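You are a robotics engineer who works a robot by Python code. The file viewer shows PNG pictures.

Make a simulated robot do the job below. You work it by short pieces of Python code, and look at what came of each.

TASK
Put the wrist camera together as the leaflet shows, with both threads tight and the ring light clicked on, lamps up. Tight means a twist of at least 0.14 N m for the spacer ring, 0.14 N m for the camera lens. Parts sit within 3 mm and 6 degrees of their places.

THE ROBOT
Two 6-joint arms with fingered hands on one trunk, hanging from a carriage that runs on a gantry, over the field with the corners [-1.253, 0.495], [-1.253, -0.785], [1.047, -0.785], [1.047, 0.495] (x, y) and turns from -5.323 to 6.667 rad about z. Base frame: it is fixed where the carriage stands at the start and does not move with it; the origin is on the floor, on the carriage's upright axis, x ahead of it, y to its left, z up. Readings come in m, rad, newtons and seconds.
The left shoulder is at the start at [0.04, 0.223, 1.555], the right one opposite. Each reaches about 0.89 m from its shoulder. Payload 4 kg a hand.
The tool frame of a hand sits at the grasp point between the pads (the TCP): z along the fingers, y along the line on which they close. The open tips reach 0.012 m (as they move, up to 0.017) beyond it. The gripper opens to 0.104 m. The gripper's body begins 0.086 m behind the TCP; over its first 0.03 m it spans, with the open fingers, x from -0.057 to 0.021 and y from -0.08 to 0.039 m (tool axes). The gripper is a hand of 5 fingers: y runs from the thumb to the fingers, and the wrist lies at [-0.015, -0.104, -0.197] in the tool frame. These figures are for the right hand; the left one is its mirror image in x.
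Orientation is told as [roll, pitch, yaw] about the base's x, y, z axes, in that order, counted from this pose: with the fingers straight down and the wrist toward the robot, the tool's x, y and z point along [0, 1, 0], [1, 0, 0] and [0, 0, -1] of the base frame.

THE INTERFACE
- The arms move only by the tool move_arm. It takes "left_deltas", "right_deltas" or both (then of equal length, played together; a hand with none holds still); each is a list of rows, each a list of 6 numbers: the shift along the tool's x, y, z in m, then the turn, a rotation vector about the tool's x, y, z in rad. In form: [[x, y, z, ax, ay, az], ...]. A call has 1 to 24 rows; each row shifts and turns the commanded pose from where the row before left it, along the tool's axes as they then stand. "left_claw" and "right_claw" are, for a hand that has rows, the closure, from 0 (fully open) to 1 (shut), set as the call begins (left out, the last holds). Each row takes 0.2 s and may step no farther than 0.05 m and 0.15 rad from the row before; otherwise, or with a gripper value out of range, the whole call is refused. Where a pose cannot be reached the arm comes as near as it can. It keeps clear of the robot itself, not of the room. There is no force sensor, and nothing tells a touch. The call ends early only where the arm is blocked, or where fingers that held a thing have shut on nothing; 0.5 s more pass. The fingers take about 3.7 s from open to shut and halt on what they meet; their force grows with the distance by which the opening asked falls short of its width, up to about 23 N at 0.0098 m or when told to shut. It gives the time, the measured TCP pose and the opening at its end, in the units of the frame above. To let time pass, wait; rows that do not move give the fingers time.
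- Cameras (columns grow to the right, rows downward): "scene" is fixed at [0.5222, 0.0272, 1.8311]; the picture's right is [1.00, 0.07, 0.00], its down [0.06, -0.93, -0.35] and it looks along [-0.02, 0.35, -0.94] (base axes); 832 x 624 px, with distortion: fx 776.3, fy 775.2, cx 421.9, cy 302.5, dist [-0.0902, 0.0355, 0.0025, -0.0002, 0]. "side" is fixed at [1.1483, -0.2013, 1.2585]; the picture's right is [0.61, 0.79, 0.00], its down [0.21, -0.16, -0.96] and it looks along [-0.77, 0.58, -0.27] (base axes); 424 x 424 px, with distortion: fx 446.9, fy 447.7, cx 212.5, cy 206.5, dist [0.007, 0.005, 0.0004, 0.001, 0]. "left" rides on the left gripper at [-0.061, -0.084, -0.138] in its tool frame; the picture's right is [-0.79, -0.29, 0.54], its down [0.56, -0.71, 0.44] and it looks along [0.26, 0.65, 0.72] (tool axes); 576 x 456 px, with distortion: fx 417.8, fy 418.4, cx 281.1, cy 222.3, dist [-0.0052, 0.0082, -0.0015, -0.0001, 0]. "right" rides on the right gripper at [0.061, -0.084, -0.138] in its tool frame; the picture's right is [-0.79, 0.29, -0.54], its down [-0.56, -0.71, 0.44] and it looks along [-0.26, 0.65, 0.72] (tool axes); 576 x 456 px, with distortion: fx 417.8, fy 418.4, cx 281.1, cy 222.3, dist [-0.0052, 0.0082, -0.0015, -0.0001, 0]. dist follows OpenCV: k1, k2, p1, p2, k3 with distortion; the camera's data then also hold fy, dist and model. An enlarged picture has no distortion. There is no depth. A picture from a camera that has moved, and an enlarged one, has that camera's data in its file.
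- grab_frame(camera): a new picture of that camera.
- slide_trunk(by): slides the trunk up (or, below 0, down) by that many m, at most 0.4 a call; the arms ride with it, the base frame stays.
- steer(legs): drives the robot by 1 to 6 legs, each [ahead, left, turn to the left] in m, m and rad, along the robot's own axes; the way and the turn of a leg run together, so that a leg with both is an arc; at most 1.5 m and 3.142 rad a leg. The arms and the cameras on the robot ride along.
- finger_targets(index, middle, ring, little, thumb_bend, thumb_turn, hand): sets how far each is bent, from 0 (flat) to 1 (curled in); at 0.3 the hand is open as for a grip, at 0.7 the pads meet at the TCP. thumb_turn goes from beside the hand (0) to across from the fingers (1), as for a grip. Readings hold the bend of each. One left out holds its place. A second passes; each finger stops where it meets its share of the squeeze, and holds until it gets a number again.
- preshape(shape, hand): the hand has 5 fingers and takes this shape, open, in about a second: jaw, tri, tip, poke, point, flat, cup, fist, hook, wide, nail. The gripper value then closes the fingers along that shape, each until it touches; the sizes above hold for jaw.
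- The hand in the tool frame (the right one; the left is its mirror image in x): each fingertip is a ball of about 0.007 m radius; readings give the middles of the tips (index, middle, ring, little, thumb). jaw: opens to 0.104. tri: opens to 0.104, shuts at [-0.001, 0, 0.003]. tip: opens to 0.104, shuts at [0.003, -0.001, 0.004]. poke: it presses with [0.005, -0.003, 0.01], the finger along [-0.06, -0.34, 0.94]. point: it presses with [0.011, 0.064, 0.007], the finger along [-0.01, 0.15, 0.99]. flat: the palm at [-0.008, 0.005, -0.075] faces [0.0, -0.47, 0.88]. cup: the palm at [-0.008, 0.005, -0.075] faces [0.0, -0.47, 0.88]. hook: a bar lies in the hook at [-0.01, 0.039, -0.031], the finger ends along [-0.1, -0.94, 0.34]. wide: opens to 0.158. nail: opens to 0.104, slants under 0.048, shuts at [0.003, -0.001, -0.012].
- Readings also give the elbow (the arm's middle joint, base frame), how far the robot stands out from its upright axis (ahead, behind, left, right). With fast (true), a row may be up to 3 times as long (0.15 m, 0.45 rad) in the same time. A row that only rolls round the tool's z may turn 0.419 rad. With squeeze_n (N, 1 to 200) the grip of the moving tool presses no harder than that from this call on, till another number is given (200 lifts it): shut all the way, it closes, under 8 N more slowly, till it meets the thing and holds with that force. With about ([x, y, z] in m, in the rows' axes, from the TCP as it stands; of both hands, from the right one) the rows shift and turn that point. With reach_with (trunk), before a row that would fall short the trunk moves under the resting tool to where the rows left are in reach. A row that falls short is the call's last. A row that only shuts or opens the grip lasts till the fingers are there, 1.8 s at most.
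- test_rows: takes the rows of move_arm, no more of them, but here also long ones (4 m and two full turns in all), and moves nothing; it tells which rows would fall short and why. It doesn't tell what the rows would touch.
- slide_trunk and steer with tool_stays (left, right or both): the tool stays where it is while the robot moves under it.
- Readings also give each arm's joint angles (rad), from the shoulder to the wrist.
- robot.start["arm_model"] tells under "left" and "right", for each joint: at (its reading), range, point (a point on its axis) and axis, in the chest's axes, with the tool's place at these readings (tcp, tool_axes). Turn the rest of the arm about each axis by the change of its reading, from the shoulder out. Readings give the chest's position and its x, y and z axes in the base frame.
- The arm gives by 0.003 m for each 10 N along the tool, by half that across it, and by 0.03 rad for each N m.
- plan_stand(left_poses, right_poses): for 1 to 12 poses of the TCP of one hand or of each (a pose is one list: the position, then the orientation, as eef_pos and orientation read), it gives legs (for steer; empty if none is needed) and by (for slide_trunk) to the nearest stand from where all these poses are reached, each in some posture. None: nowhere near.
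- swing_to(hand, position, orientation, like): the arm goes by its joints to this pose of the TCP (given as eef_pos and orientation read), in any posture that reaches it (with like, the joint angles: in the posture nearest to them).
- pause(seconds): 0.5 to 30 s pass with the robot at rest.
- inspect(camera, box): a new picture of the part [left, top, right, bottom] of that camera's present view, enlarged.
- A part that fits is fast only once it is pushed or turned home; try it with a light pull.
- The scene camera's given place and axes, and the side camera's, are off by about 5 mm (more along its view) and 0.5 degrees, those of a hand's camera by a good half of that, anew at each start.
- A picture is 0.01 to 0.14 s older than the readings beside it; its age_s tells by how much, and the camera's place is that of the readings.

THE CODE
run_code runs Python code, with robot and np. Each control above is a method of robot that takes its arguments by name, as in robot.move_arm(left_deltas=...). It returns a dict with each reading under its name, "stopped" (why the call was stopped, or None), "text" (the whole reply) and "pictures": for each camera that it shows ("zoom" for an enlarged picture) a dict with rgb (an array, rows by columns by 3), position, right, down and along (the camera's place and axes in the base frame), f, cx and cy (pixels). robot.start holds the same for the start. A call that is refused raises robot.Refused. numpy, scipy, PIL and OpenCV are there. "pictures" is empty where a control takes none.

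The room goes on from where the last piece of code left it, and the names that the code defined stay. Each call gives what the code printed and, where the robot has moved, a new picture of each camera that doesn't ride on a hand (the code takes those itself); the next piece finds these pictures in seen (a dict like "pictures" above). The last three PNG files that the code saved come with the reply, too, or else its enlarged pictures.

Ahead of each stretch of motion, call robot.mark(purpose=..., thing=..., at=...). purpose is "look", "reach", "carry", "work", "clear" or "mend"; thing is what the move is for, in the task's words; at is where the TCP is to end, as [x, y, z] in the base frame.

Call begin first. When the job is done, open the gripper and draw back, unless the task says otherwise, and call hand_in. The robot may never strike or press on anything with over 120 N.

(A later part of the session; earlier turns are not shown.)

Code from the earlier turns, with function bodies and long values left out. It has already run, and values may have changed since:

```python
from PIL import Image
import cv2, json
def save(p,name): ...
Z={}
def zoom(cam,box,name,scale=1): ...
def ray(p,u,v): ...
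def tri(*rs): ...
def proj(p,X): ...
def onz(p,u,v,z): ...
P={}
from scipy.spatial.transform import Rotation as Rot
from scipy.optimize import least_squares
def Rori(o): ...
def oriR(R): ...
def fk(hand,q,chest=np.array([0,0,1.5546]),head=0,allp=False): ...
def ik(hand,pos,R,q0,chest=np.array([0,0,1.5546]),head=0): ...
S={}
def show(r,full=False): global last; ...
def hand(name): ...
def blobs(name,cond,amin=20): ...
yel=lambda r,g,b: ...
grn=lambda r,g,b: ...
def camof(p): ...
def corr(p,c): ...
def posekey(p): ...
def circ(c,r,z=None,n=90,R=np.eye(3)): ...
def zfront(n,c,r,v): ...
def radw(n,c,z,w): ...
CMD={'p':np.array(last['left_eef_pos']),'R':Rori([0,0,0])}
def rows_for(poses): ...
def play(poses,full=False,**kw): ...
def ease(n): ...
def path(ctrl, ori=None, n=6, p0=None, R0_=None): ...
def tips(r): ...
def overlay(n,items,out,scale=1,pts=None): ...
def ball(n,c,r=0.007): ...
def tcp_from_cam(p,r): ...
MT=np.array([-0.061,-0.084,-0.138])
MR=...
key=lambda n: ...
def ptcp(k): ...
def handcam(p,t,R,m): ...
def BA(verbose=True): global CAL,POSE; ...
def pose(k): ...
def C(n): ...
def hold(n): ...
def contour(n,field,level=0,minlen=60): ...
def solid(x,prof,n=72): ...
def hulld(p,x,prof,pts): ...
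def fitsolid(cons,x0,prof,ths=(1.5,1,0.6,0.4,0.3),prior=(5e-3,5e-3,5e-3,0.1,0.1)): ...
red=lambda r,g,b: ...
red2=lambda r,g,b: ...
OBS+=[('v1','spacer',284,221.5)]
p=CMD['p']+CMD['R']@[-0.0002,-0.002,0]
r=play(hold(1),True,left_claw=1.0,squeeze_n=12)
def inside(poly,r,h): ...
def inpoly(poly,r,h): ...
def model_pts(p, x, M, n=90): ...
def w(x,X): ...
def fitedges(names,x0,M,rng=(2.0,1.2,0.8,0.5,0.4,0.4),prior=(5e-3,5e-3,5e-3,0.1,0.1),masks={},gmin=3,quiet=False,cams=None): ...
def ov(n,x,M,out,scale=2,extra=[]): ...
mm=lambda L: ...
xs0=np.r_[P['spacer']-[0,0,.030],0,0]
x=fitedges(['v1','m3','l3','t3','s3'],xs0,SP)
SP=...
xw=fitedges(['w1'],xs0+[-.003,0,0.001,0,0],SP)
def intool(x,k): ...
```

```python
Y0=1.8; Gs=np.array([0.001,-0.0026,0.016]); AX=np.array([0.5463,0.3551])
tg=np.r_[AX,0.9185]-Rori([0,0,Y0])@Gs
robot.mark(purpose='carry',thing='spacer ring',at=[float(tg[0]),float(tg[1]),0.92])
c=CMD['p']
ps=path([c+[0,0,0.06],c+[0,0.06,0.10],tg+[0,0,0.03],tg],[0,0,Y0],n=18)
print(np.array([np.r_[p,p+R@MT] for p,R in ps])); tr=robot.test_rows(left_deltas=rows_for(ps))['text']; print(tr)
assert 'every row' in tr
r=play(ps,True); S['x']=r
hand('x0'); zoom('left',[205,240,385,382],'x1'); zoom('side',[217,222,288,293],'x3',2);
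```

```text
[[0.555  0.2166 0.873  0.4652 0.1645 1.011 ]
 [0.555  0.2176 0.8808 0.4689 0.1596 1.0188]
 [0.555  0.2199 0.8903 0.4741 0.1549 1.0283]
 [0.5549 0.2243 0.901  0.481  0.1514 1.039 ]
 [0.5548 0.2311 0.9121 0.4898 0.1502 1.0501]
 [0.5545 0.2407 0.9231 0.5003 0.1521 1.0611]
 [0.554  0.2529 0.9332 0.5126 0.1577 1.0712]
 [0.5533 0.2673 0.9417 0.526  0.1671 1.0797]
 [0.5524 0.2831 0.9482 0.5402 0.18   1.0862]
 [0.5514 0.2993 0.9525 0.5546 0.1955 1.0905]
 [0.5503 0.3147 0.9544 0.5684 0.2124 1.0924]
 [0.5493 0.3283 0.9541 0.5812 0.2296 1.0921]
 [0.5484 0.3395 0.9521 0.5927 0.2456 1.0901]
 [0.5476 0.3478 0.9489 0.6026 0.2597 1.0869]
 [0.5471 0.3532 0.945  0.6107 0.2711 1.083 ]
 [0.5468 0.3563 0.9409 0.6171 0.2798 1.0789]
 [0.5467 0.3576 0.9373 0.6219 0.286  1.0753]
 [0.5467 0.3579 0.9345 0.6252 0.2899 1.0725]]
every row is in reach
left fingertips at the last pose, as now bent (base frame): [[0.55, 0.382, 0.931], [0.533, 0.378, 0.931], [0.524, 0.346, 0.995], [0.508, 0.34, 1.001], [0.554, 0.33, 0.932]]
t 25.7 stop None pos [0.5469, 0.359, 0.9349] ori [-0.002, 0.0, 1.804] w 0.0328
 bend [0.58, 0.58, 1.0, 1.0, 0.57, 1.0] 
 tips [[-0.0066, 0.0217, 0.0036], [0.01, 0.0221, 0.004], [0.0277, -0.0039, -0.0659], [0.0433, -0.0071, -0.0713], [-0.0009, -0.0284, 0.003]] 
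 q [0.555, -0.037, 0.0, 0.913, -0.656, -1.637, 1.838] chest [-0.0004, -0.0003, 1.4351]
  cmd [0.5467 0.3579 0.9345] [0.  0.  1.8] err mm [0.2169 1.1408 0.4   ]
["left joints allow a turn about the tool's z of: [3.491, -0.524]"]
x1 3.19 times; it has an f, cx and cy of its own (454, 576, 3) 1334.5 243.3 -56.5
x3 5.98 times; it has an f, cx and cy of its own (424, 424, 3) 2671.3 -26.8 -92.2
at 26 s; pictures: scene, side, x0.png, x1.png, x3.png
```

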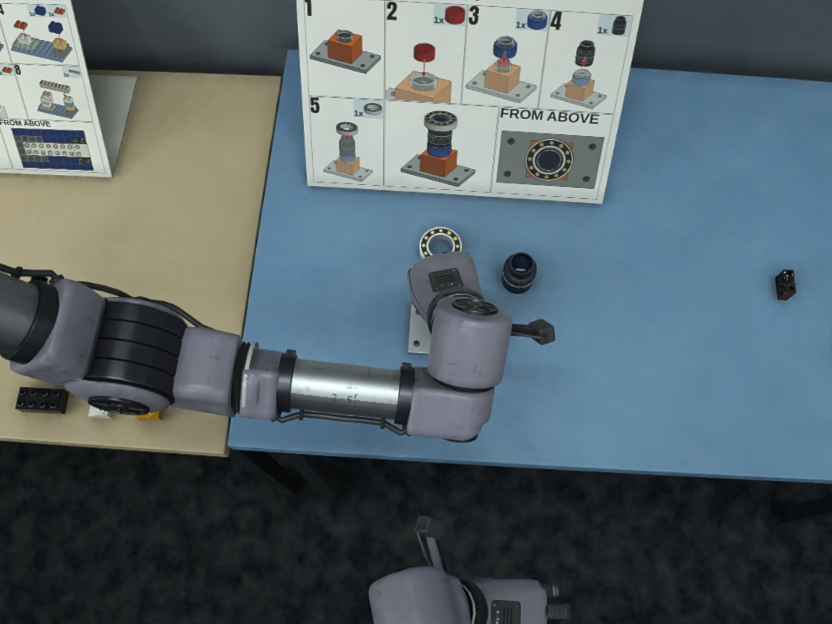

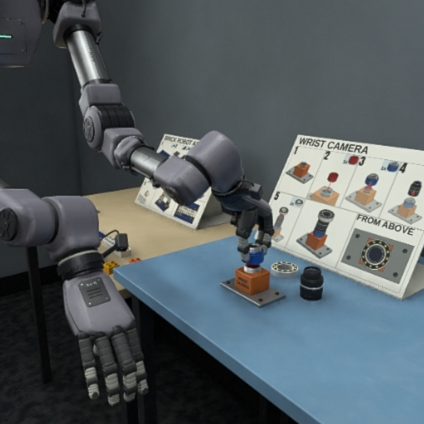

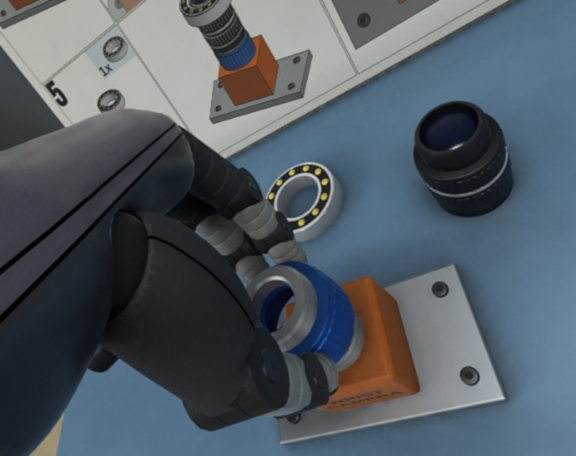

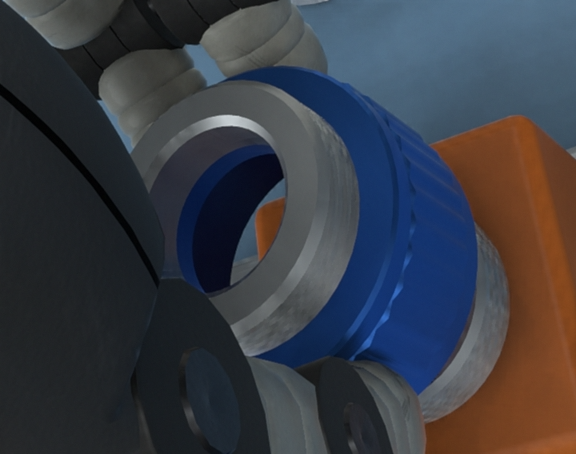

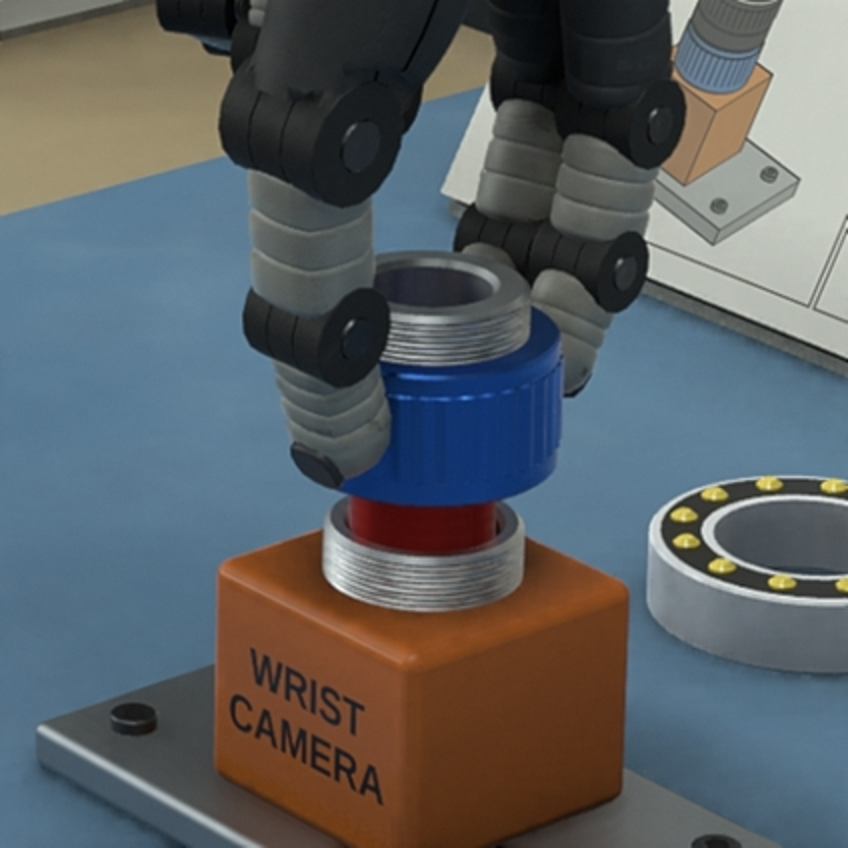

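```python
MO={'circ':mm([(15.5,0),(16.5,-1),(13.5,0),(12.5,-1),(16.5,-8)]),'cyl':mm([(16.5,-8,-1)]),'poly':mm([(12.6,-8),(12.6,-1),(13.6,-.1),(15.4,-.1),(16.4,-1),(16.4,-8)])}
pr0=(2e-3,2e-3,2e-3,1e-3,1e-3)
for i,o in enumerate(OBS):
    if o[1]=='mount':
        x=fitedges([o[0]],np.r_[P['mount'],0,0],MO,rng=(.7,.5,.4,.4),prior=pr0,quiet=True); uv=proj(C(o[0]),x[:3])
    elif o[1]=='spacer':
        x=fitedges([o[0]],xs0,SP,rng=(.8,.5,.4,.4),prior=pr0,quiet=True); uv=proj(C(o[0]),x[:3]+[0,0,.03])
    else: continue
    print(o,uv); OBS[i]=(o[0],o[1],uv[0],uv[1])
def quietzoom(cam,box,name):
    Z[name]=robot.inspect(camera=cam,box=[int(v) for v in box])['pictures']['zoom']; return Z[name]
def screws(k,which):
    n0=k+'0'; out=[]
    for j,s in enumerate(which):
        u,v=proj(C(n0),P[s]); n=k+str(10+j)
        l=np.clip(u-48,0,576-96);t=np.clip(v-38,0,456-76); quietzoom('left',[l,t,l+96,t+76],n)
        SC={'circ':mm([(4.1,-2),(4.1,-.6)]),'cyl':[],'poly':mm([(0,-2),(0,-.1),(3.4,-.1),(4,-.6),(4,-2)])}
        im=np.asarray(Z[n]['rgb']).astype(float).mean(2); uv=proj(C(n),P[s]-[0,0,.001]); rr=np.ptp(proj(C(n),circ(P[s],.004))[:,0])/2
        yy,xx=np.indices(im.shape); d=np.hypot(xx-uv[0],yy-uv[1]); bg=np.median(im[(d>1.5*rr)&(d<1.9*rr)])
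        m=(im<0.62*bg)&(d<1.7*rr); ys,xs=np.nonzero(m); Mo=cv2.moments(cv2.convexHull(np.c_[xs,ys].astype(np.int32)))
        c=np.array([Mo['m10'],Mo['m01']])/Mo['m00']; print(s,'shift px',c-uv,'area ratio',Mo['m00']/(np.pi*rr*rr))
        c=c+proj(C(n),P[s])-proj(C(n),P[s]-[0,0,.0012]); out.append((n,s,c[0],c[1]))
    return out
OBS+=screws('x',['sc2','sc3'])
zoom('left',[395,95,535,225],'x2')
BA()
xs=fitedges(['x1','x3'],np.r_[AX,0.9185,0,0],SP); print('offset',(xs[:3]-P['mount'])*1000,intool(xs,'x'))
for n in('x1','x3'):
    a=fitedges([n],xs,SP); print(n,(a[:3]-P['mount'])*1000)
mo=[circ(P['mount']-[0,0,.008],.0165),circ(P['mount'],.0155)]
ov('x1',xs,SP,'a.png',extra=mo);ov('x3',xs,SP,'b.png',extra=mo)
```

```text
('t1', 'mount', 570.5, 256) [569.9069 255.9551]
('s1', 'mount', 268.5, 117) [268.3067 115.7763]
('l1', 'mount', 192, 105) [190.7349 102.7872]
('m1', 'mount', 150.5, 126) [148.2168 126.0038]
('t3', 'spacer', 402.5, 388) [401.8764 387.9034]
('s3', 'spacer', 173.5, 250) [172.7466 249.4288]
('l3', 'spacer', 266, 164) [263.9009 162.7836]
('m3', 'spacer', 237, 139) [234.3727 137.1833]
('n3', 'mount', 210.5, 92.5) [207.8007  91.2149]
('o3', 'mount', 280, 197) [268.8905 194.872 ]
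('v1', 'spacer', 284, 221.5) [282.3817 219.1089]
sc2 shift px [ 11.3321 -11.0834] area ratio 1.1188810133509635
sc3 shift px [  9.9952 -10.318 ] area ratio 1.1224850429189888
x2 3.50 times; it has an f, cx and cy of its own (454, 576, 3) 1461.6 -355.8 444.1
cost 43.996916511653254 307
{'scene': array([ 0.0001, -0.0004,  0.0019, -0.0027,  0.0041,  0.0067]), 'side': array([-0.0025, -0.0018,  0.0022, -0.0052,  0.0009,  0.0007]), 'left': array([-0.0006, -0.0012, -0.0028,  0.0007, -0.0028, -0.0021])}
f2 [0.4676 0.4201 0.8625] [0.0003 0.0004 0.0005]
filter [0.4396 0.3461 0.8625] [0.0003 0.0003 0.0005]
lens [0.6292 0.4355 0.9056] [0.0005 0.0005 0.0006]
mount [0.5462 0.3554 0.9069] [0.0003 0.0003 0.0004]
sc1 [0.4984 0.3335 0.8599] [0.0003 0.0003 0.0004]
sc2 [0.5943 0.3333 0.8599] [0.0004 0.0004 0.0004]
sc3 [0.5942 0.3773 0.8599] [0.0004 0.0004 0.0004]
sc4 [0.4984 0.3775 0.8599] [0.0003 0.0003 0.0004]
sensor [0.5462 0.3554 0.9024] [0.0004 0.0003 0.0005]
spacer [0.556  0.2184 0.8801] [0.0004 0.0004 0.0005]
ring [0.5227 0.473  0.8649]
l [0.3212 0.3658 1.102 ] [-0.0005 -0.0012 -0.0014] d read [-0.134   0.5388 -0.4972 -0.514  -0.1699 -0.3586]
m [0.3209 0.3656 0.9829] [ 0.0003 -0.0011 -0.0008] d read [ 0.9077  0.9283  0.3499  0.3206 -0.0944  0.2495]
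n [0.4403 0.3477 0.892 ] [0.0016 0.0018 0.795 ] d read [-0.4894  0.3417 -0.8258  0.5309  0.3092 -0.0479]
o [0.4693 0.4183 0.8801] [0.0014 0.0015 0.8031] d read [-0.8751  2.1572  0.2674 -0.7402 -0.082   0.09  ]
q [0.5474 0.3532 0.9255] [0.0013 0.0004 0.8035] d read [-0.0582  0.5159  0.1981 -0.0556 -0.9726  0.5237]
v [0.5585 0.217  0.8999] [-0.0031  0.0002 -0.1496] d read [ 0.21    0.6096 -1.542  -1.2318 -0.5845  0.4253]
x [0.5462 0.3586 0.9341] [-0.0011 -0.0012  1.8035] d read [-0.7428 -0.391  -0.7972  0.9311  1.1044 -0.5103]
fit [ 0.5459  0.356   0.9179 -0.0082 -0.0162] {'x1': (401, 0.062), 'x3': (288, 0.084)}
offset [-0.3663  0.6311 11.0359] (array([ 0.0009, -0.0025,  0.0162]), array([ 0.0127,  0.0129, -0.9998]))
fit [ 0.5461  0.3558  0.9183 -0.011  -0.0174] {'x1': (401, 0.054)}
x1 [-0.1052  0.3678 11.4352]
fit [ 0.5507  0.3509  0.9206 -0.0074 -0.0168] {'x3': (337, 0.082)}
x3 [ 4.4988 -4.5257 13.7228]
at 26 s; pictures: x2.png, a.png, b.png
```

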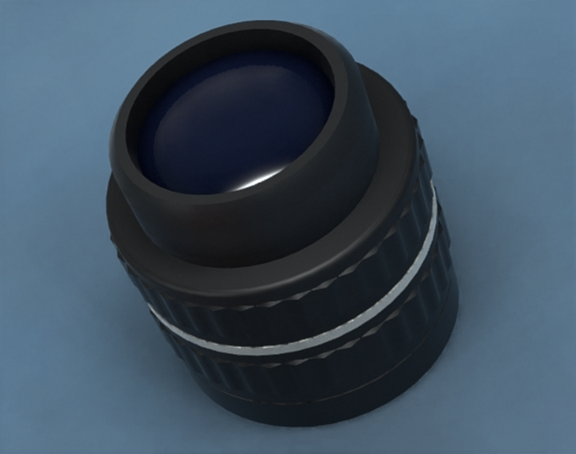

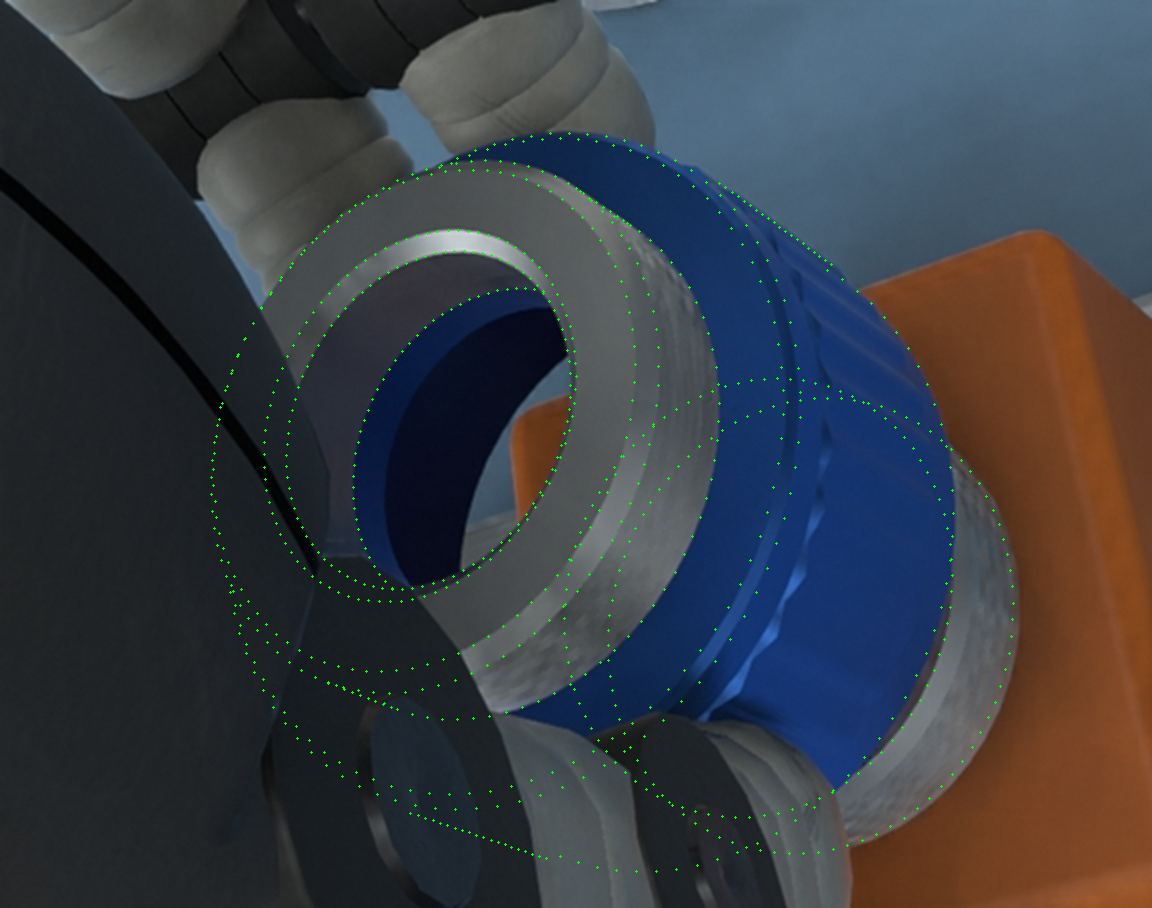

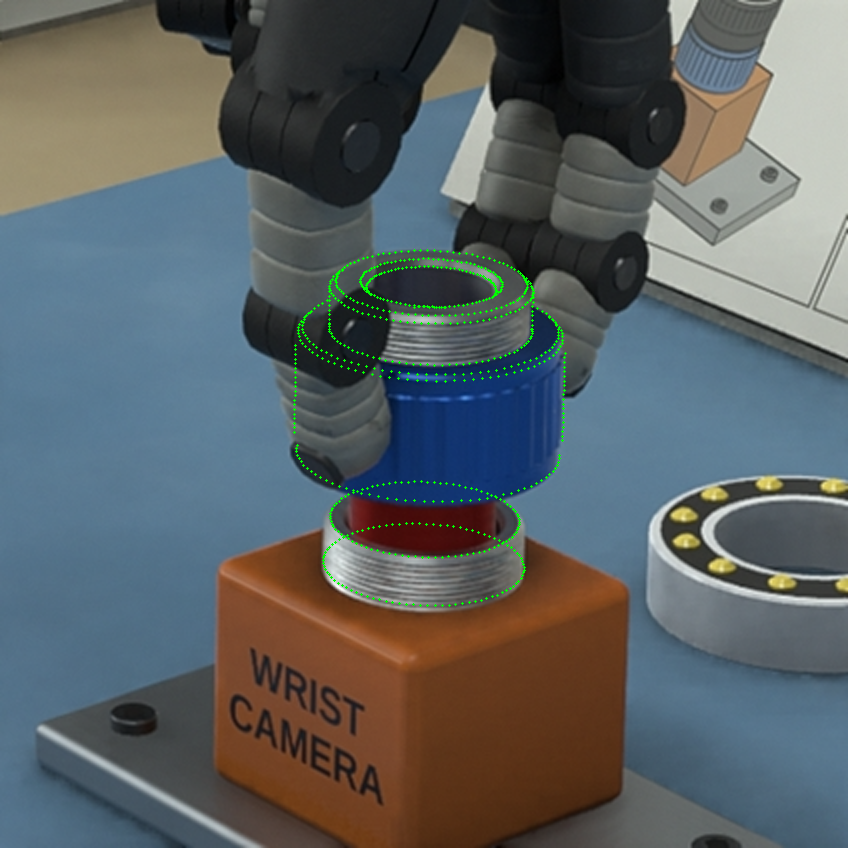

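```python
Gs=np.array([0.0008,-0.0026,0.016])
b0=CMD['p']+CMD['R']@Gs           # commanded place of the ring's bottom centre
Rn=Rot.from_rotvec([0.008,0.014,0]).as_matrix()@CMD['R']
b1=b0+[0.0002,-0.0004,-0.0113-0.003]
r=play(path([b1-Rn@Gs+[0,0,0.008],b1-Rn@Gs],Rn,n=6),True); S['y']=r
def look(k,M,x0,scr,box=[205,240,385,382],sbox=[217,222,288,293],show_=True):
    Z[k+'0']=robot.grab_frame(camera='left')['pictures']['left']; quietzoom('left',box,k+'1'); quietzoom('side',sbox,k+'3')
    o=screws(k,scr); t0,R_=ptcp(k); pc=Z[k+'0']
    def f(y):
        t=t0+y[:3];R=Rot.from_rotvec(y[3:]).as_matrix()@R_
        res=[(proj(handcam(Z[n],t,R,CAL['left']),P[s])-[u,v])/1.5 for n,s,u,v in o]
        return np.concatenate(res+[y[:3]/.0008,y[3:]/.001,(t+R@MT-pc['position'])/.0008,Rot.from_matrix(np.array([pc['right'],pc['down'],pc['along']]).T@(R@MR).T).as_rotvec()/.001])
    y=least_squares(f,np.zeros(6),x_scale=1e-3).x; POSE[k]=(t0+y[:3],Rot.from_rotvec(y[3:]).as_matrix()@R_)
    print('true tcp',POSE[k][0],oriR(POSE[k][1]),'minus cmd mm',(POSE[k][0]-CMD['p'])*1000,'rot err',Rot.from_matrix(POSE[k][1]@CMD['R'].T).as_rotvec())
    x=fitedges([k+'1',k+'3'],x0,M); print('offset',(x[:3]-P['mount'])*1000,intool(x,k))
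    a=fitedges([k+'3'],np.r_[P['mount'][:2],x[2],0,0],M,prior=(2e-4,2e-4,5e-3,.1,.1),quiet=True); print('side only',(a[:3]-P['mount'])*1000,a[3:])
    if show_: ov(k+'1',x,M,'a.png',1); overlay(k+'3',[],'b.png',2)
    return x
xs=look('y',SP,np.r_[P['mount']-[0,0,.002],0,0],['sc2','sc3'])
```

```text
t 27.4 stop None pos [0.5472, 0.3577, 0.9203] ori [0.014, -0.011, 1.802] w 0.0322
 bend [0.58, 0.58, 1.0, 1.0, 0.55, 1.0] 
 tips [[-0.0066, 0.0217, 0.0036], [0.01, 0.0221, 0.004], [0.0277, -0.0039, -0.0659], [0.0433, -0.0071, -0.0713], [0.0008, -0.0287, 0.0034]] 
 q [0.578, -0.038, 0.0, 0.822, -0.661, -1.6, 1.869] chest [-0.0003, -0.0003, 1.4351]
  cmd [0.5471 0.3573 0.9202] [ 0.0118 -0.011   1.7999] err mm [0.0928 0.3689 0.083 ]
["left joints allow a turn about the tool's z of: [3.316, -0.524]"]
sc2 shift px [ 9.254  10.5925] area ratio 1.1456527590763592
sc3 shift px [8.235  7.5664] area ratio 1.140292757141937
true tcp [0.5468 0.3586 0.9201] [ 0.0144 -0.0119  1.8011] minus cmd mm [-0.2737  1.2361 -0.1658] rot err [0.0004 0.0027 0.0012]
fit [ 0.5458  0.356   0.9036  0.0039 -0.0007] {'y1': (393, 0.08), 'y3': (312, 0.091)}
offset [-0.4496  0.6432 -3.292 ] (array([ 0.0014, -0.0024,  0.0165]), array([ 0.016 ,  0.0083, -0.9998]))
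side only [-0.0223 -0.0308 -2.9776] [ 0.0065 -0.0007]
at 27 s; pictures: scene, side, a.png, b.png
```

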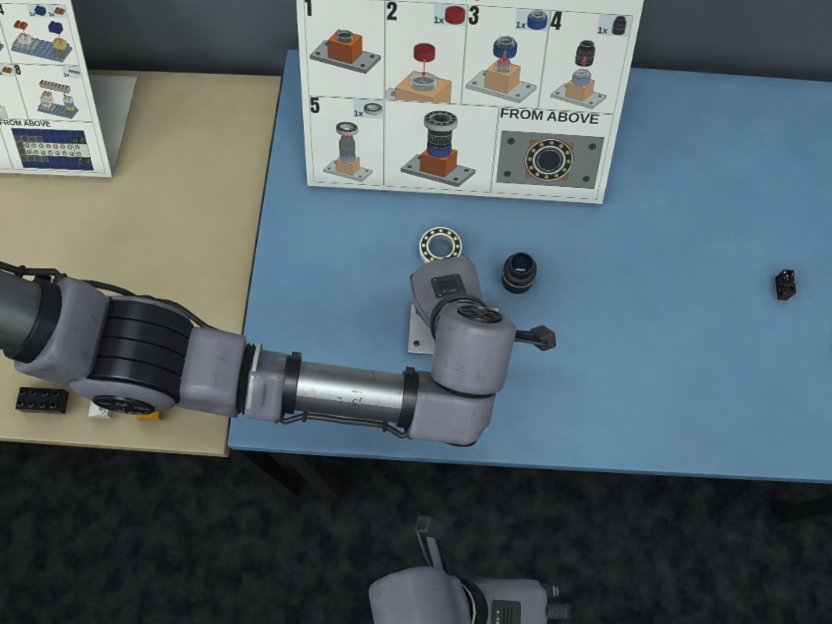

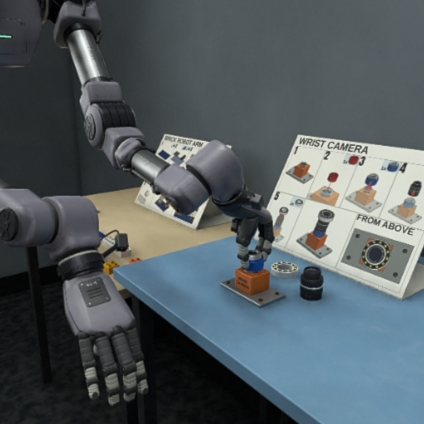

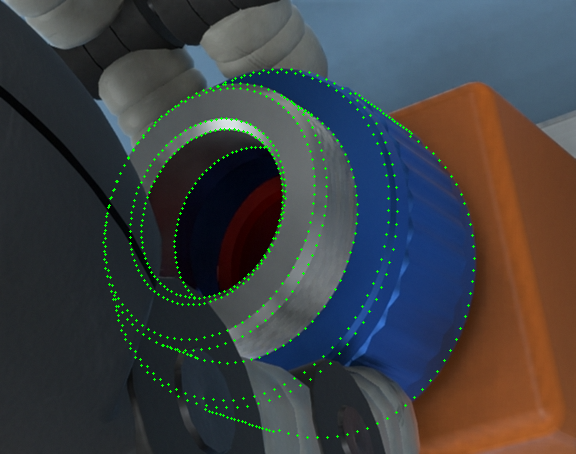

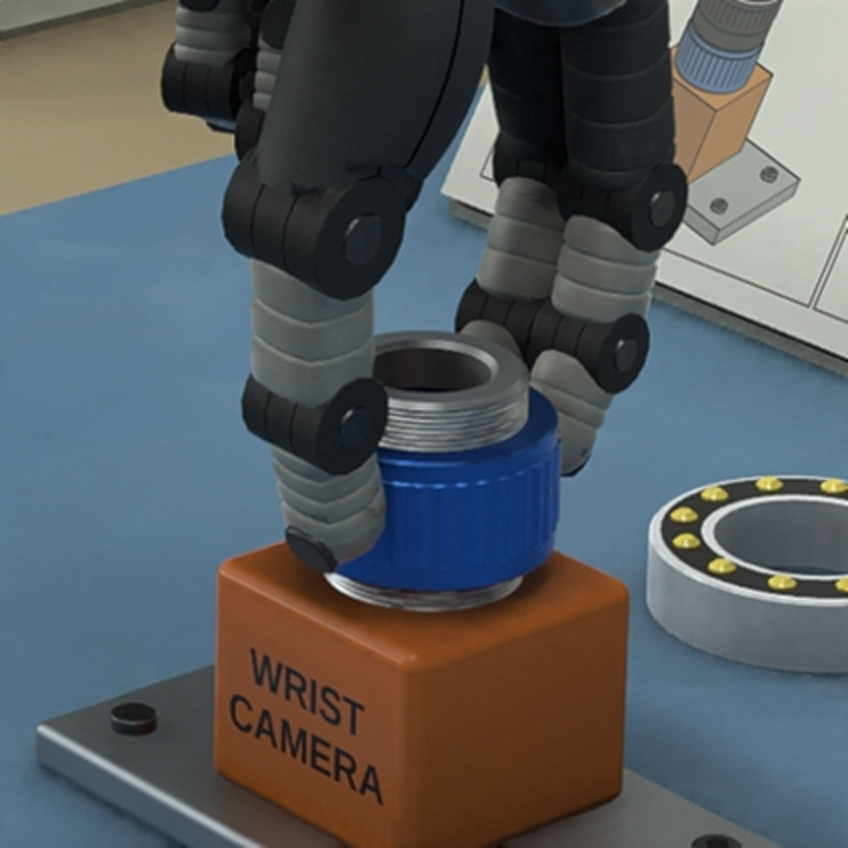

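```python
robot.mark(purpose='work',thing='spacer ring',at=[0.547,0.357,0.917])
r=play(path([CMD['p']+[0,-0.0002,-0.003]],n=3),True); S['z']=r
xs=look('z',SP,np.r_[P['mount']-[0,0,.005],0,0],['sc2','sc3'])
```

```text
t 28.2 stop None pos [0.5476, 0.3588, 0.918] ori [0.014, -0.011, 1.802] w 0.0328
 bend [0.58, 0.59, 1.0, 1.0, 0.57, 1.0] 
 tips [[-0.0066, 0.0217, 0.0036], [0.01, 0.0221, 0.004], [0.0277, -0.0039, -0.0659], [0.0433, -0.0071, -0.0713], [0.0008, -0.0287, 0.0034]] 
 q [0.581, -0.038, 0.0, 0.808, -0.66, -1.592, 1.874] chest [-0.0003, -0.0005, 1.4351]
  cmd [0.5471 0.3571 0.9172] [ 0.0118 -0.011   1.7999] err mm [0.4928 1.6689 0.783 ]
["left joints allow a turn about the tool's z of: [3.316, -0.524]"]
sc2 shift px [ -0.1191 -10.6927] area ratio 1.132486043767074
sc3 shift px [ 0.4683 -8.4679] area ratio 1.1326089414992644
true tcp [0.5474 0.3583 0.9175] [ 0.015  -0.0113  1.7998] minus cmd mm [0.2717 1.1958 0.2668] rot err [-0.0004  0.0031 -0.0001]
fit [ 0.5465  0.3554  0.9015 -0.0056 -0.0055] {'z1': (394, 0.075), 'z3': (309, 0.162)}
offset [ 0.3225  0.0115 -5.3451] (array([ 0.0012, -0.0028,  0.0159]), array([ 0.0191,  0.018 , -0.9997]))
side only [-0.0043 -0.0182 -5.3995] [ 0.0005 -0.0059]
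at 28 s; pictures: scene, side, a.png, b.png
```

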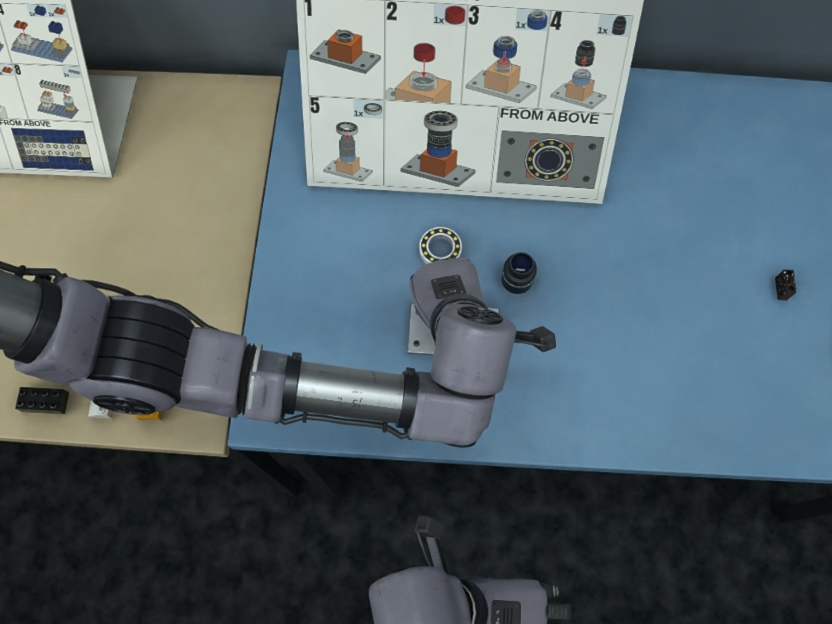

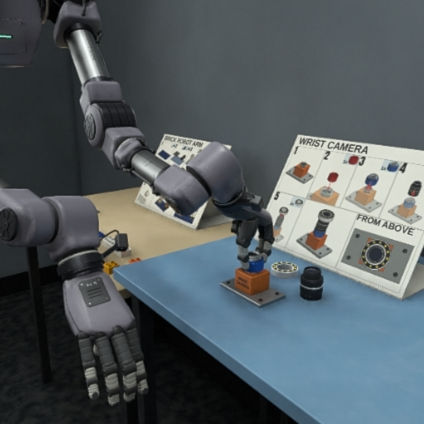

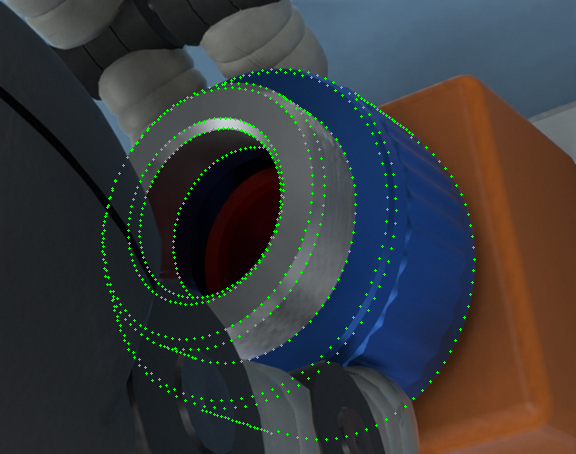

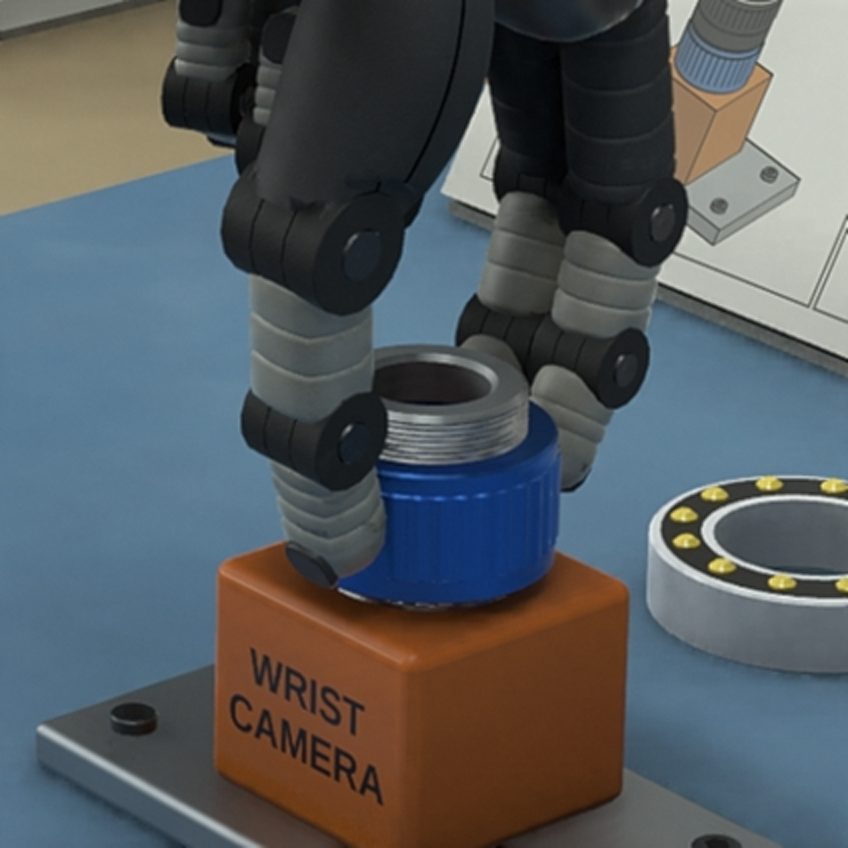

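```python
AXC=np.array([0.5460,0.3548])
def angs(total,vmax=0.147):
    a=abs(total); n=int(np.ceil((a-2*(0.4+0.75)*vmax)/vmax))+4
    wts=np.ones(max(n,4)); wts[[0,-1]]=0.4; wts[[1,-2]]=0.75
    return np.cumsum(wts)/wts.sum()
def turn(total,G,dz0=0,dz=0,vmax=0.147,ax=None):
    ax=AXC if ax is None else ax
    b0=CMD['p']+CMD['R']@G; out=[]
    for i,s in enumerate(angs(total,vmax)):
        R=Rot.from_euler('z',total*s).as_matrix()@CMD['R']; k=min(1,3*s)
        b=np.r_[b0[:2]*(1-k)+ax*k,b0[2]+dz0*min(1,(i+1)/2)+dz*s]; out.append((b-R@G,R))
    return out
Gs=np.array([0.0012,-0.0027,0.016])
ps=turn(-3.1,Gs,-0.0005,-0.0009); print(len(ps)); tr=robot.test_rows(left_deltas=rows_for(ps))['text']; print(tr); assert 'every row' in tr
robot.mark(purpose='work',thing='spacer ring',at=[float(v) for v in ps[-1][0]])
r=play(ps,True); S['aa']=r
hand('aa0')
for s in('sc1','sc2','sc3','sc4'): print(s,proj(C('aa0'),P[s]))
zoom('left',[205,240,385,382],'aa1');zoom('side',[217,222,288,293],'aa3',2);
```

```text
23
every row is in reach
left fingertips at the last pose, as now bent (base frame): [[0.545, 0.329, 0.913], [0.562, 0.333, 0.913], [0.57, 0.363, 0.983], [0.585, 0.371, 0.988], [0.539, 0.38, 0.913]]
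t 33.2 stop None pos [0.547, 0.3523, 0.9176] ori [0.01, -0.01, -1.3] w 0.033
 bend [0.59, 0.59, 1.0, 1.0, 0.57, 1.0] 
 tips [[-0.0075, 0.0213, 0.0036], [0.0098, 0.0213, 0.0034], [0.0277, -0.0039, -0.0659], [0.0433, -0.0071, -0.0713], [-0.0014, -0.0302, 0.0028]] 
 q [0.564, 0.353, 0.0, 0.99, 0.951, -1.524, -1.506] chest [-0.0002, 0.0, 1.435]
  cmd [0.5453 0.352  0.9158] [ 0.0118 -0.011  -1.3001] err mm [1.6633 0.304  1.783 ]
["left joints allow a turn about the tool's z of: [0.349, -3.665]"]
sc1 [435.3248 280.132 ]
sc2 [272.8135 327.7982]
sc3 [276.9973 409.0065]
sc4 [462.8144 373.4683]
aa1 3.19 times; it has an f, cx and cy of its own (454, 576, 3) 1334.5 243.3 -56.5
aa3 5.98 times; it has an f, cx and cy of its own (424, 424, 3) 2671.3 -26.8 -92.2
at 33 s; pictures: scene, side, aa0.png, aa1.png, aa3.png
```

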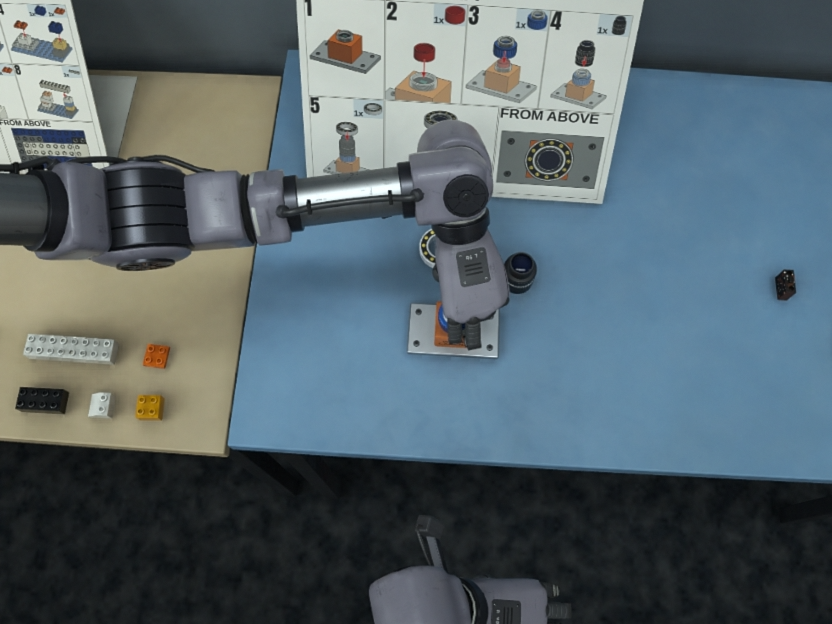

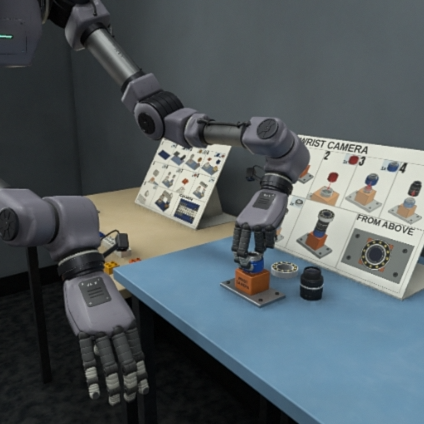

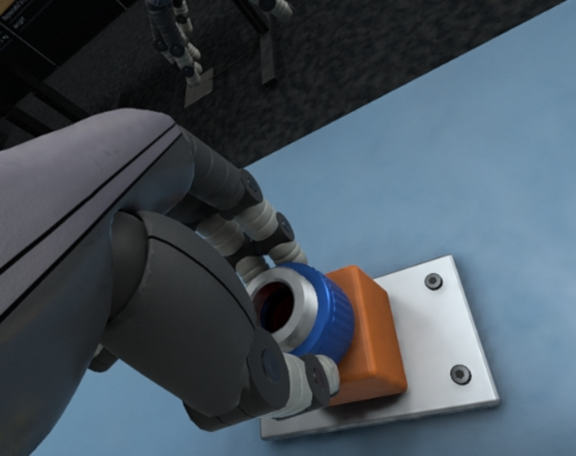

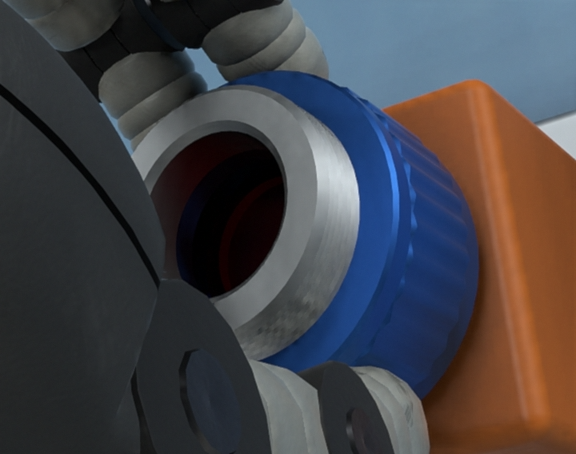

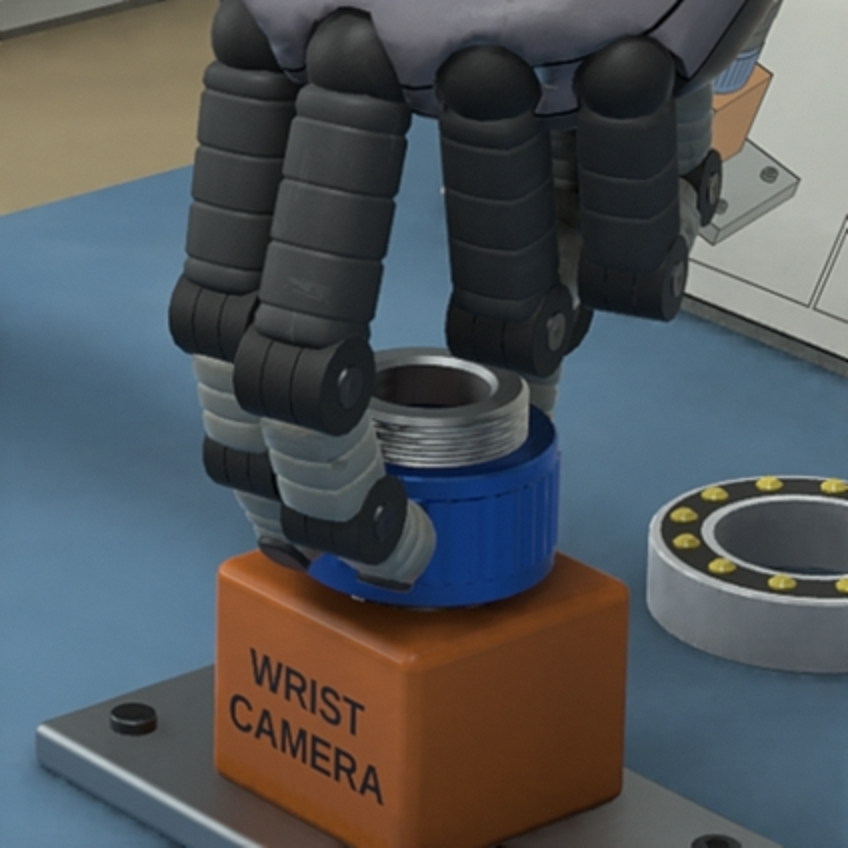

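```python
xz=xs
xs=look('aa',SP,np.r_[P['mount']-[0,0,.006],0,0],['sc1','sc4'],show_=False)
def unwrap(n,x,r,h0,h1,a0,a1,da=0.1,dh=0.00005):
    a=np.radians(np.arange(a0,a1,da)); h=np.arange(h1,h0,-dh); A,Hh=np.meshgrid(a,h)
    uv=proj(C(n),w(x,np.c_[r*np.cos(A).ravel(),r*np.sin(A).ravel(),Hh.ravel()])).reshape(*A.shape,2).astype(np.float32)
    return cv2.remap(np.asarray(Z[n]['rgb']).astype(np.uint8),uv[...,0],uv[...,1],cv2.INTER_CUBIC)
def strip(k,x,r=.0218,h0=.015,h1=.022):
    y=np.degrees(oriR(pose(k)[1])[2]); return unwrap(k+'1',x,r,h0,h1,y-170,y-70)
Image.fromarray(np.clip(np.vstack([strip('z',xz),strip('aa',xs)])*1.6,0,255).astype(np.uint8)).save('a.png')
```

```text
sc1 shift px [-12.0553   6.119 ] area ratio 1.1432527766470642
sc4 shift px [-13.953    8.3837] area ratio 1.1559570419088576
true tcp [0.546  0.352  0.9171] [ 0.0089 -0.0106 -1.3006] minus cmd mm [ 0.702  -0.0308  1.2973] rot err [-0.0004  0.0029 -0.0005]
fit [ 0.5463  0.3551  0.9012 -0.002   0.0058] {'aa1': (377, 0.077), 'aa3': (289, 0.086)}
offset [ 0.0734 -0.2506 -5.6576] (array([ 0.0009, -0.0032,  0.0159]), array([ 0.015 ,  0.0102, -0.9998]))
side only [-0.0509 -0.0615 -5.8875] [-0.0014 -0.003 ]
at 33 s; pictures: a.png
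```

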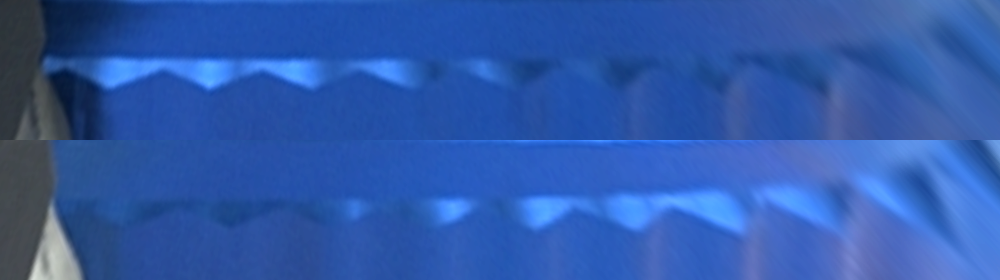

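```python
G0=np.array([0.001,-0.002,0.0])
def yaw(): return oriR(CMD['R'])[2]
def roll(total,vmax,dz=0,level=False,**kw):
    # turn about the part's axis; the slow first and last rows also carry any small shift
    st=np.diff(np.r_[0,angs(total,vmax)])*total
    rows=[]; R=CMD['R'].copy(); b=CMD['p']+R@G0
    for i,a in enumerate(st):
        R2=Rot.from_euler('z',a).as_matrix()@R; b2=b.copy()
        if i==0:
            if level: R2=Rori([0,0,oriR(R2)[2]]); b2[:2]=AXC
            b2[2]+=dz
            rows.append([float(v) for v in np.r_[R.T@(b2-b),Rot.from_matrix(R.T@R2).as_rotvec()]])
        else: rows.append([0,0,0,0,0,float(-a)])
        R,b=R2,b2
    r=robot.move_arm(left_deltas=rows,about=[float(v) for v in G0],**kw)
    CMD['p'],CMD['R']=b-R@G0,R
    show(r); print('  cmd',CMD['p'],oriR(CMD['R']),'err mm',(np.array(r['left_eef_pos'])-CMD['p'])*1000,'tips',[r['left_fingertips'][i] for i in(0,1,4)])
    assert r['stopped'] is None
    return r
YH,YL=2.15,-1.5
robot.mark(purpose='work',thing='spacer ring',at=[0.546,0.355,0.917])
r=play(hold(1),left_claw=0.47)
r=roll(YH-yaw(),0.35,dz=0.0012,level=True); S['ab']=r
xs=look('ab',SP,np.r_[P['mount']-[0,0,.006],0,0],['sc2','sc3'])
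```

```text
t 34.8 stop None pos [0.5473, 0.3507, 0.9162] ori [0.01, -0.012, -1.3] w 0.0551
  cmd [0.5453 0.352  0.9158] [ 0.0118 -0.011  -1.3001] err mm [ 1.9633 -1.296   0.383 ]
["left joints allow a turn about the tool's z of: [0.349, -3.665]"]
t 37.7 stop None pos [0.5456, 0.3572, 0.9173] ori [-0.005, 0.0, 2.151] w 0.055
  cmd [0.5457 0.357  0.917 ] [0.   0.   2.15] err mm [-0.1422  0.1788  0.2931] tips [[-0.0091, 0.0338, 0.0038], [0.0099, 0.0339, 0.0043], [0.0001, -0.0355, 0.0031]]
sc2 shift px [-0.4863 16.0287] area ratio 1.1959006051409402
sc3 shift px [ 0.4504 12.064 ] area ratio 1.1146829180831712
true tcp [0.5456 0.3582 0.9172] [-0.0049  0.0001  2.1508] minus cmd mm [-0.1472  1.187   0.1846] rot err [ 0.0026 -0.0041  0.0008]
fit [ 0.5457  0.3558  0.9008 -0.0013  0.0024] {'ab1': (362, 0.087), 'ab3': (259, 0.088)}
offset [-0.5485  0.3672 -6.047 ] (array([ 0.0014, -0.0021,  0.0163]), array([-0.0076, -0.0003, -1.    ]))
side only [-0.0396 -0.0641 -5.8814] [ 0.001  -0.0036]
at 38 s; pictures: scene, side, a.png, b.png
```

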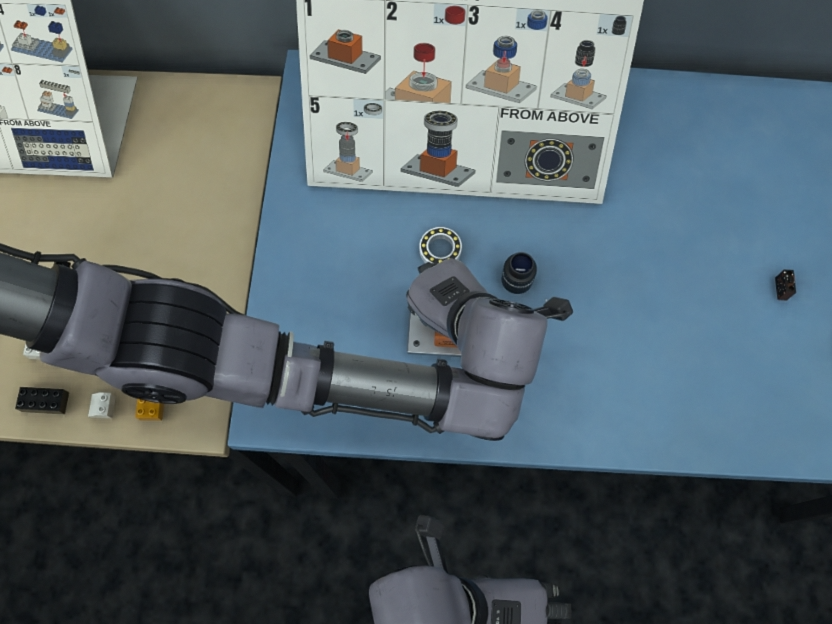

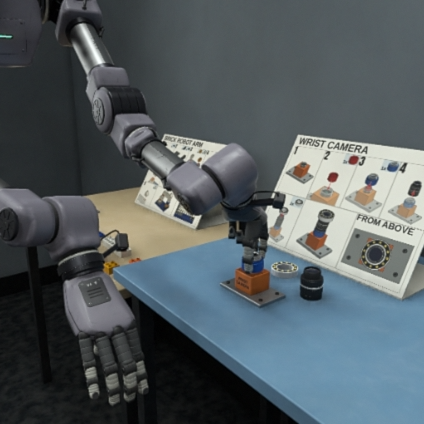

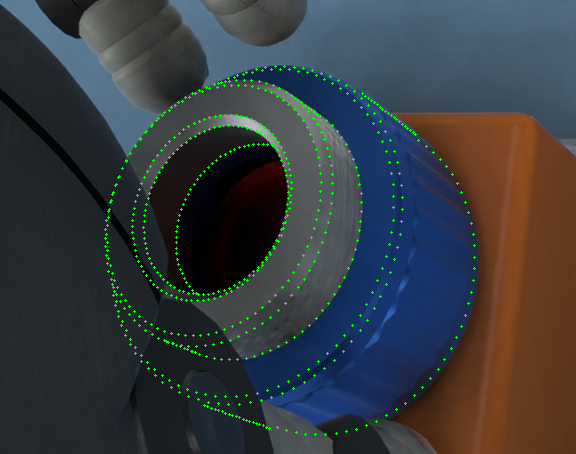

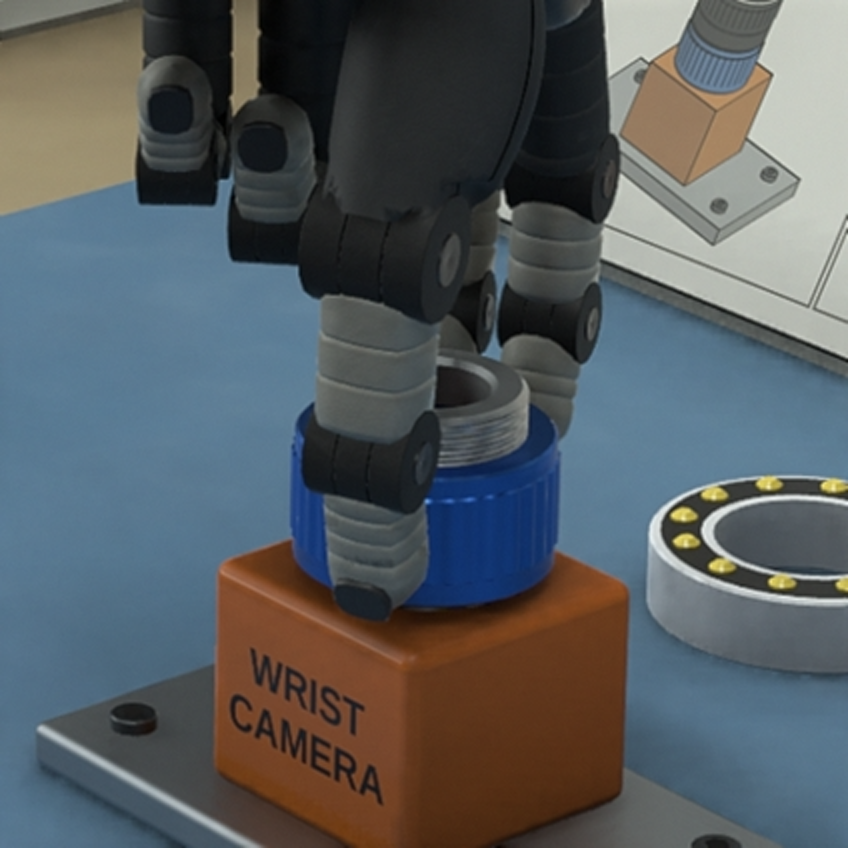

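```python
def grip(sq):
    r=robot.move_arm(left_deltas=[[0]*6],left_claw=1.0,squeeze_n=sq); show(r); print('   tips',[r['left_fingertips'][i] for i in(0,1,4)]); return r
r=grip(12); S['ac']=r
xa=look('ac',SP,xs,['sc2','sc3'],show_=False)
r=roll(YL-yaw(),0.22,dz=-0.0009); S['ad']=r
xs=look('ad',SP,np.r_[P['mount']-[0,0,.0068],0,0],['sc1','sc4'])
Image.fromarray(np.clip(np.vstack([strip('ac',xa),strip('ad',xs)])*1.6,0,255).astype(np.uint8)).save('c.png')
```

```text
t 39.6 stop None pos [0.5458, 0.3573, 0.9174] ori [-0.003, 0.001, 2.147] w 0.0344
   tips [[-0.007, 0.0216, 0.0044], [0.0093, 0.0213, 0.0037], [-0.0002, -0.0293, 0.0025]]
sc2 shift px [ 4.8604 16.1914] area ratio 1.2028054362130423
sc3 shift px [ 5.8786 11.1715] area ratio 1.120587215822094
true tcp [0.5454 0.3582 0.9173] [-0.003   0.0004  2.1475] minus cmd mm [-0.314   1.1634  0.2571] rot err [ 0.0013 -0.0027 -0.0025]
fit [0.5455 0.3559 0.9008 0.0026 0.0036] {'ac1': (360, 0.084), 'ac3': (244, 0.087)}
offset [-0.7187  0.5435 -6.1056] (array([ 0.0012, -0.0019,  0.0165]), array([-0.0046, -0.0046, -1.    ]))
side only [-0.052  -0.0773 -5.8299] [ 0.002  -0.0011]
t 43.9 stop None pos [0.5464, 0.3523, 0.9178] ori [-0.001, 0.003, -1.5] w 0.0326
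  cmd [0.5451 0.3527 0.9161] [ 0.   0.  -1.5] err mm [ 1.256  -0.4343  1.6931] tips [[-0.0067, 0.0209, 0.0043], [0.0093, 0.0213, 0.0037], [-0.0002, -0.0293, 0.0025]]
sc1 shift px [-10.3292   1.196 ] area ratio 1.170073182226424
sc4 shift px [-11.1146   5.2503] area ratio 1.148632352182983
true tcp [0.5457 0.3522 0.9167] [-0.001   0.0007 -1.5006] minus cmd mm [ 0.5076 -0.5461  0.5603] rot err [ 0.0006  0.001  -0.0006]
fit [ 0.5464  0.355   0.9007 -0.0027  0.0015] {'ad1': (383, 0.071), 'ad3': (302, 0.083)}
offset [ 0.1919 -0.3937 -6.2299] (array([ 0.001 , -0.0027,  0.016 ]), array([ 0.0007, -0.0033, -1.    ]))
side only [-0.0413 -0.0438 -6.5032] [-0.0043 -0.0042]
at 44 s; pictures: scene, side, a.png, b.png, c.png
```

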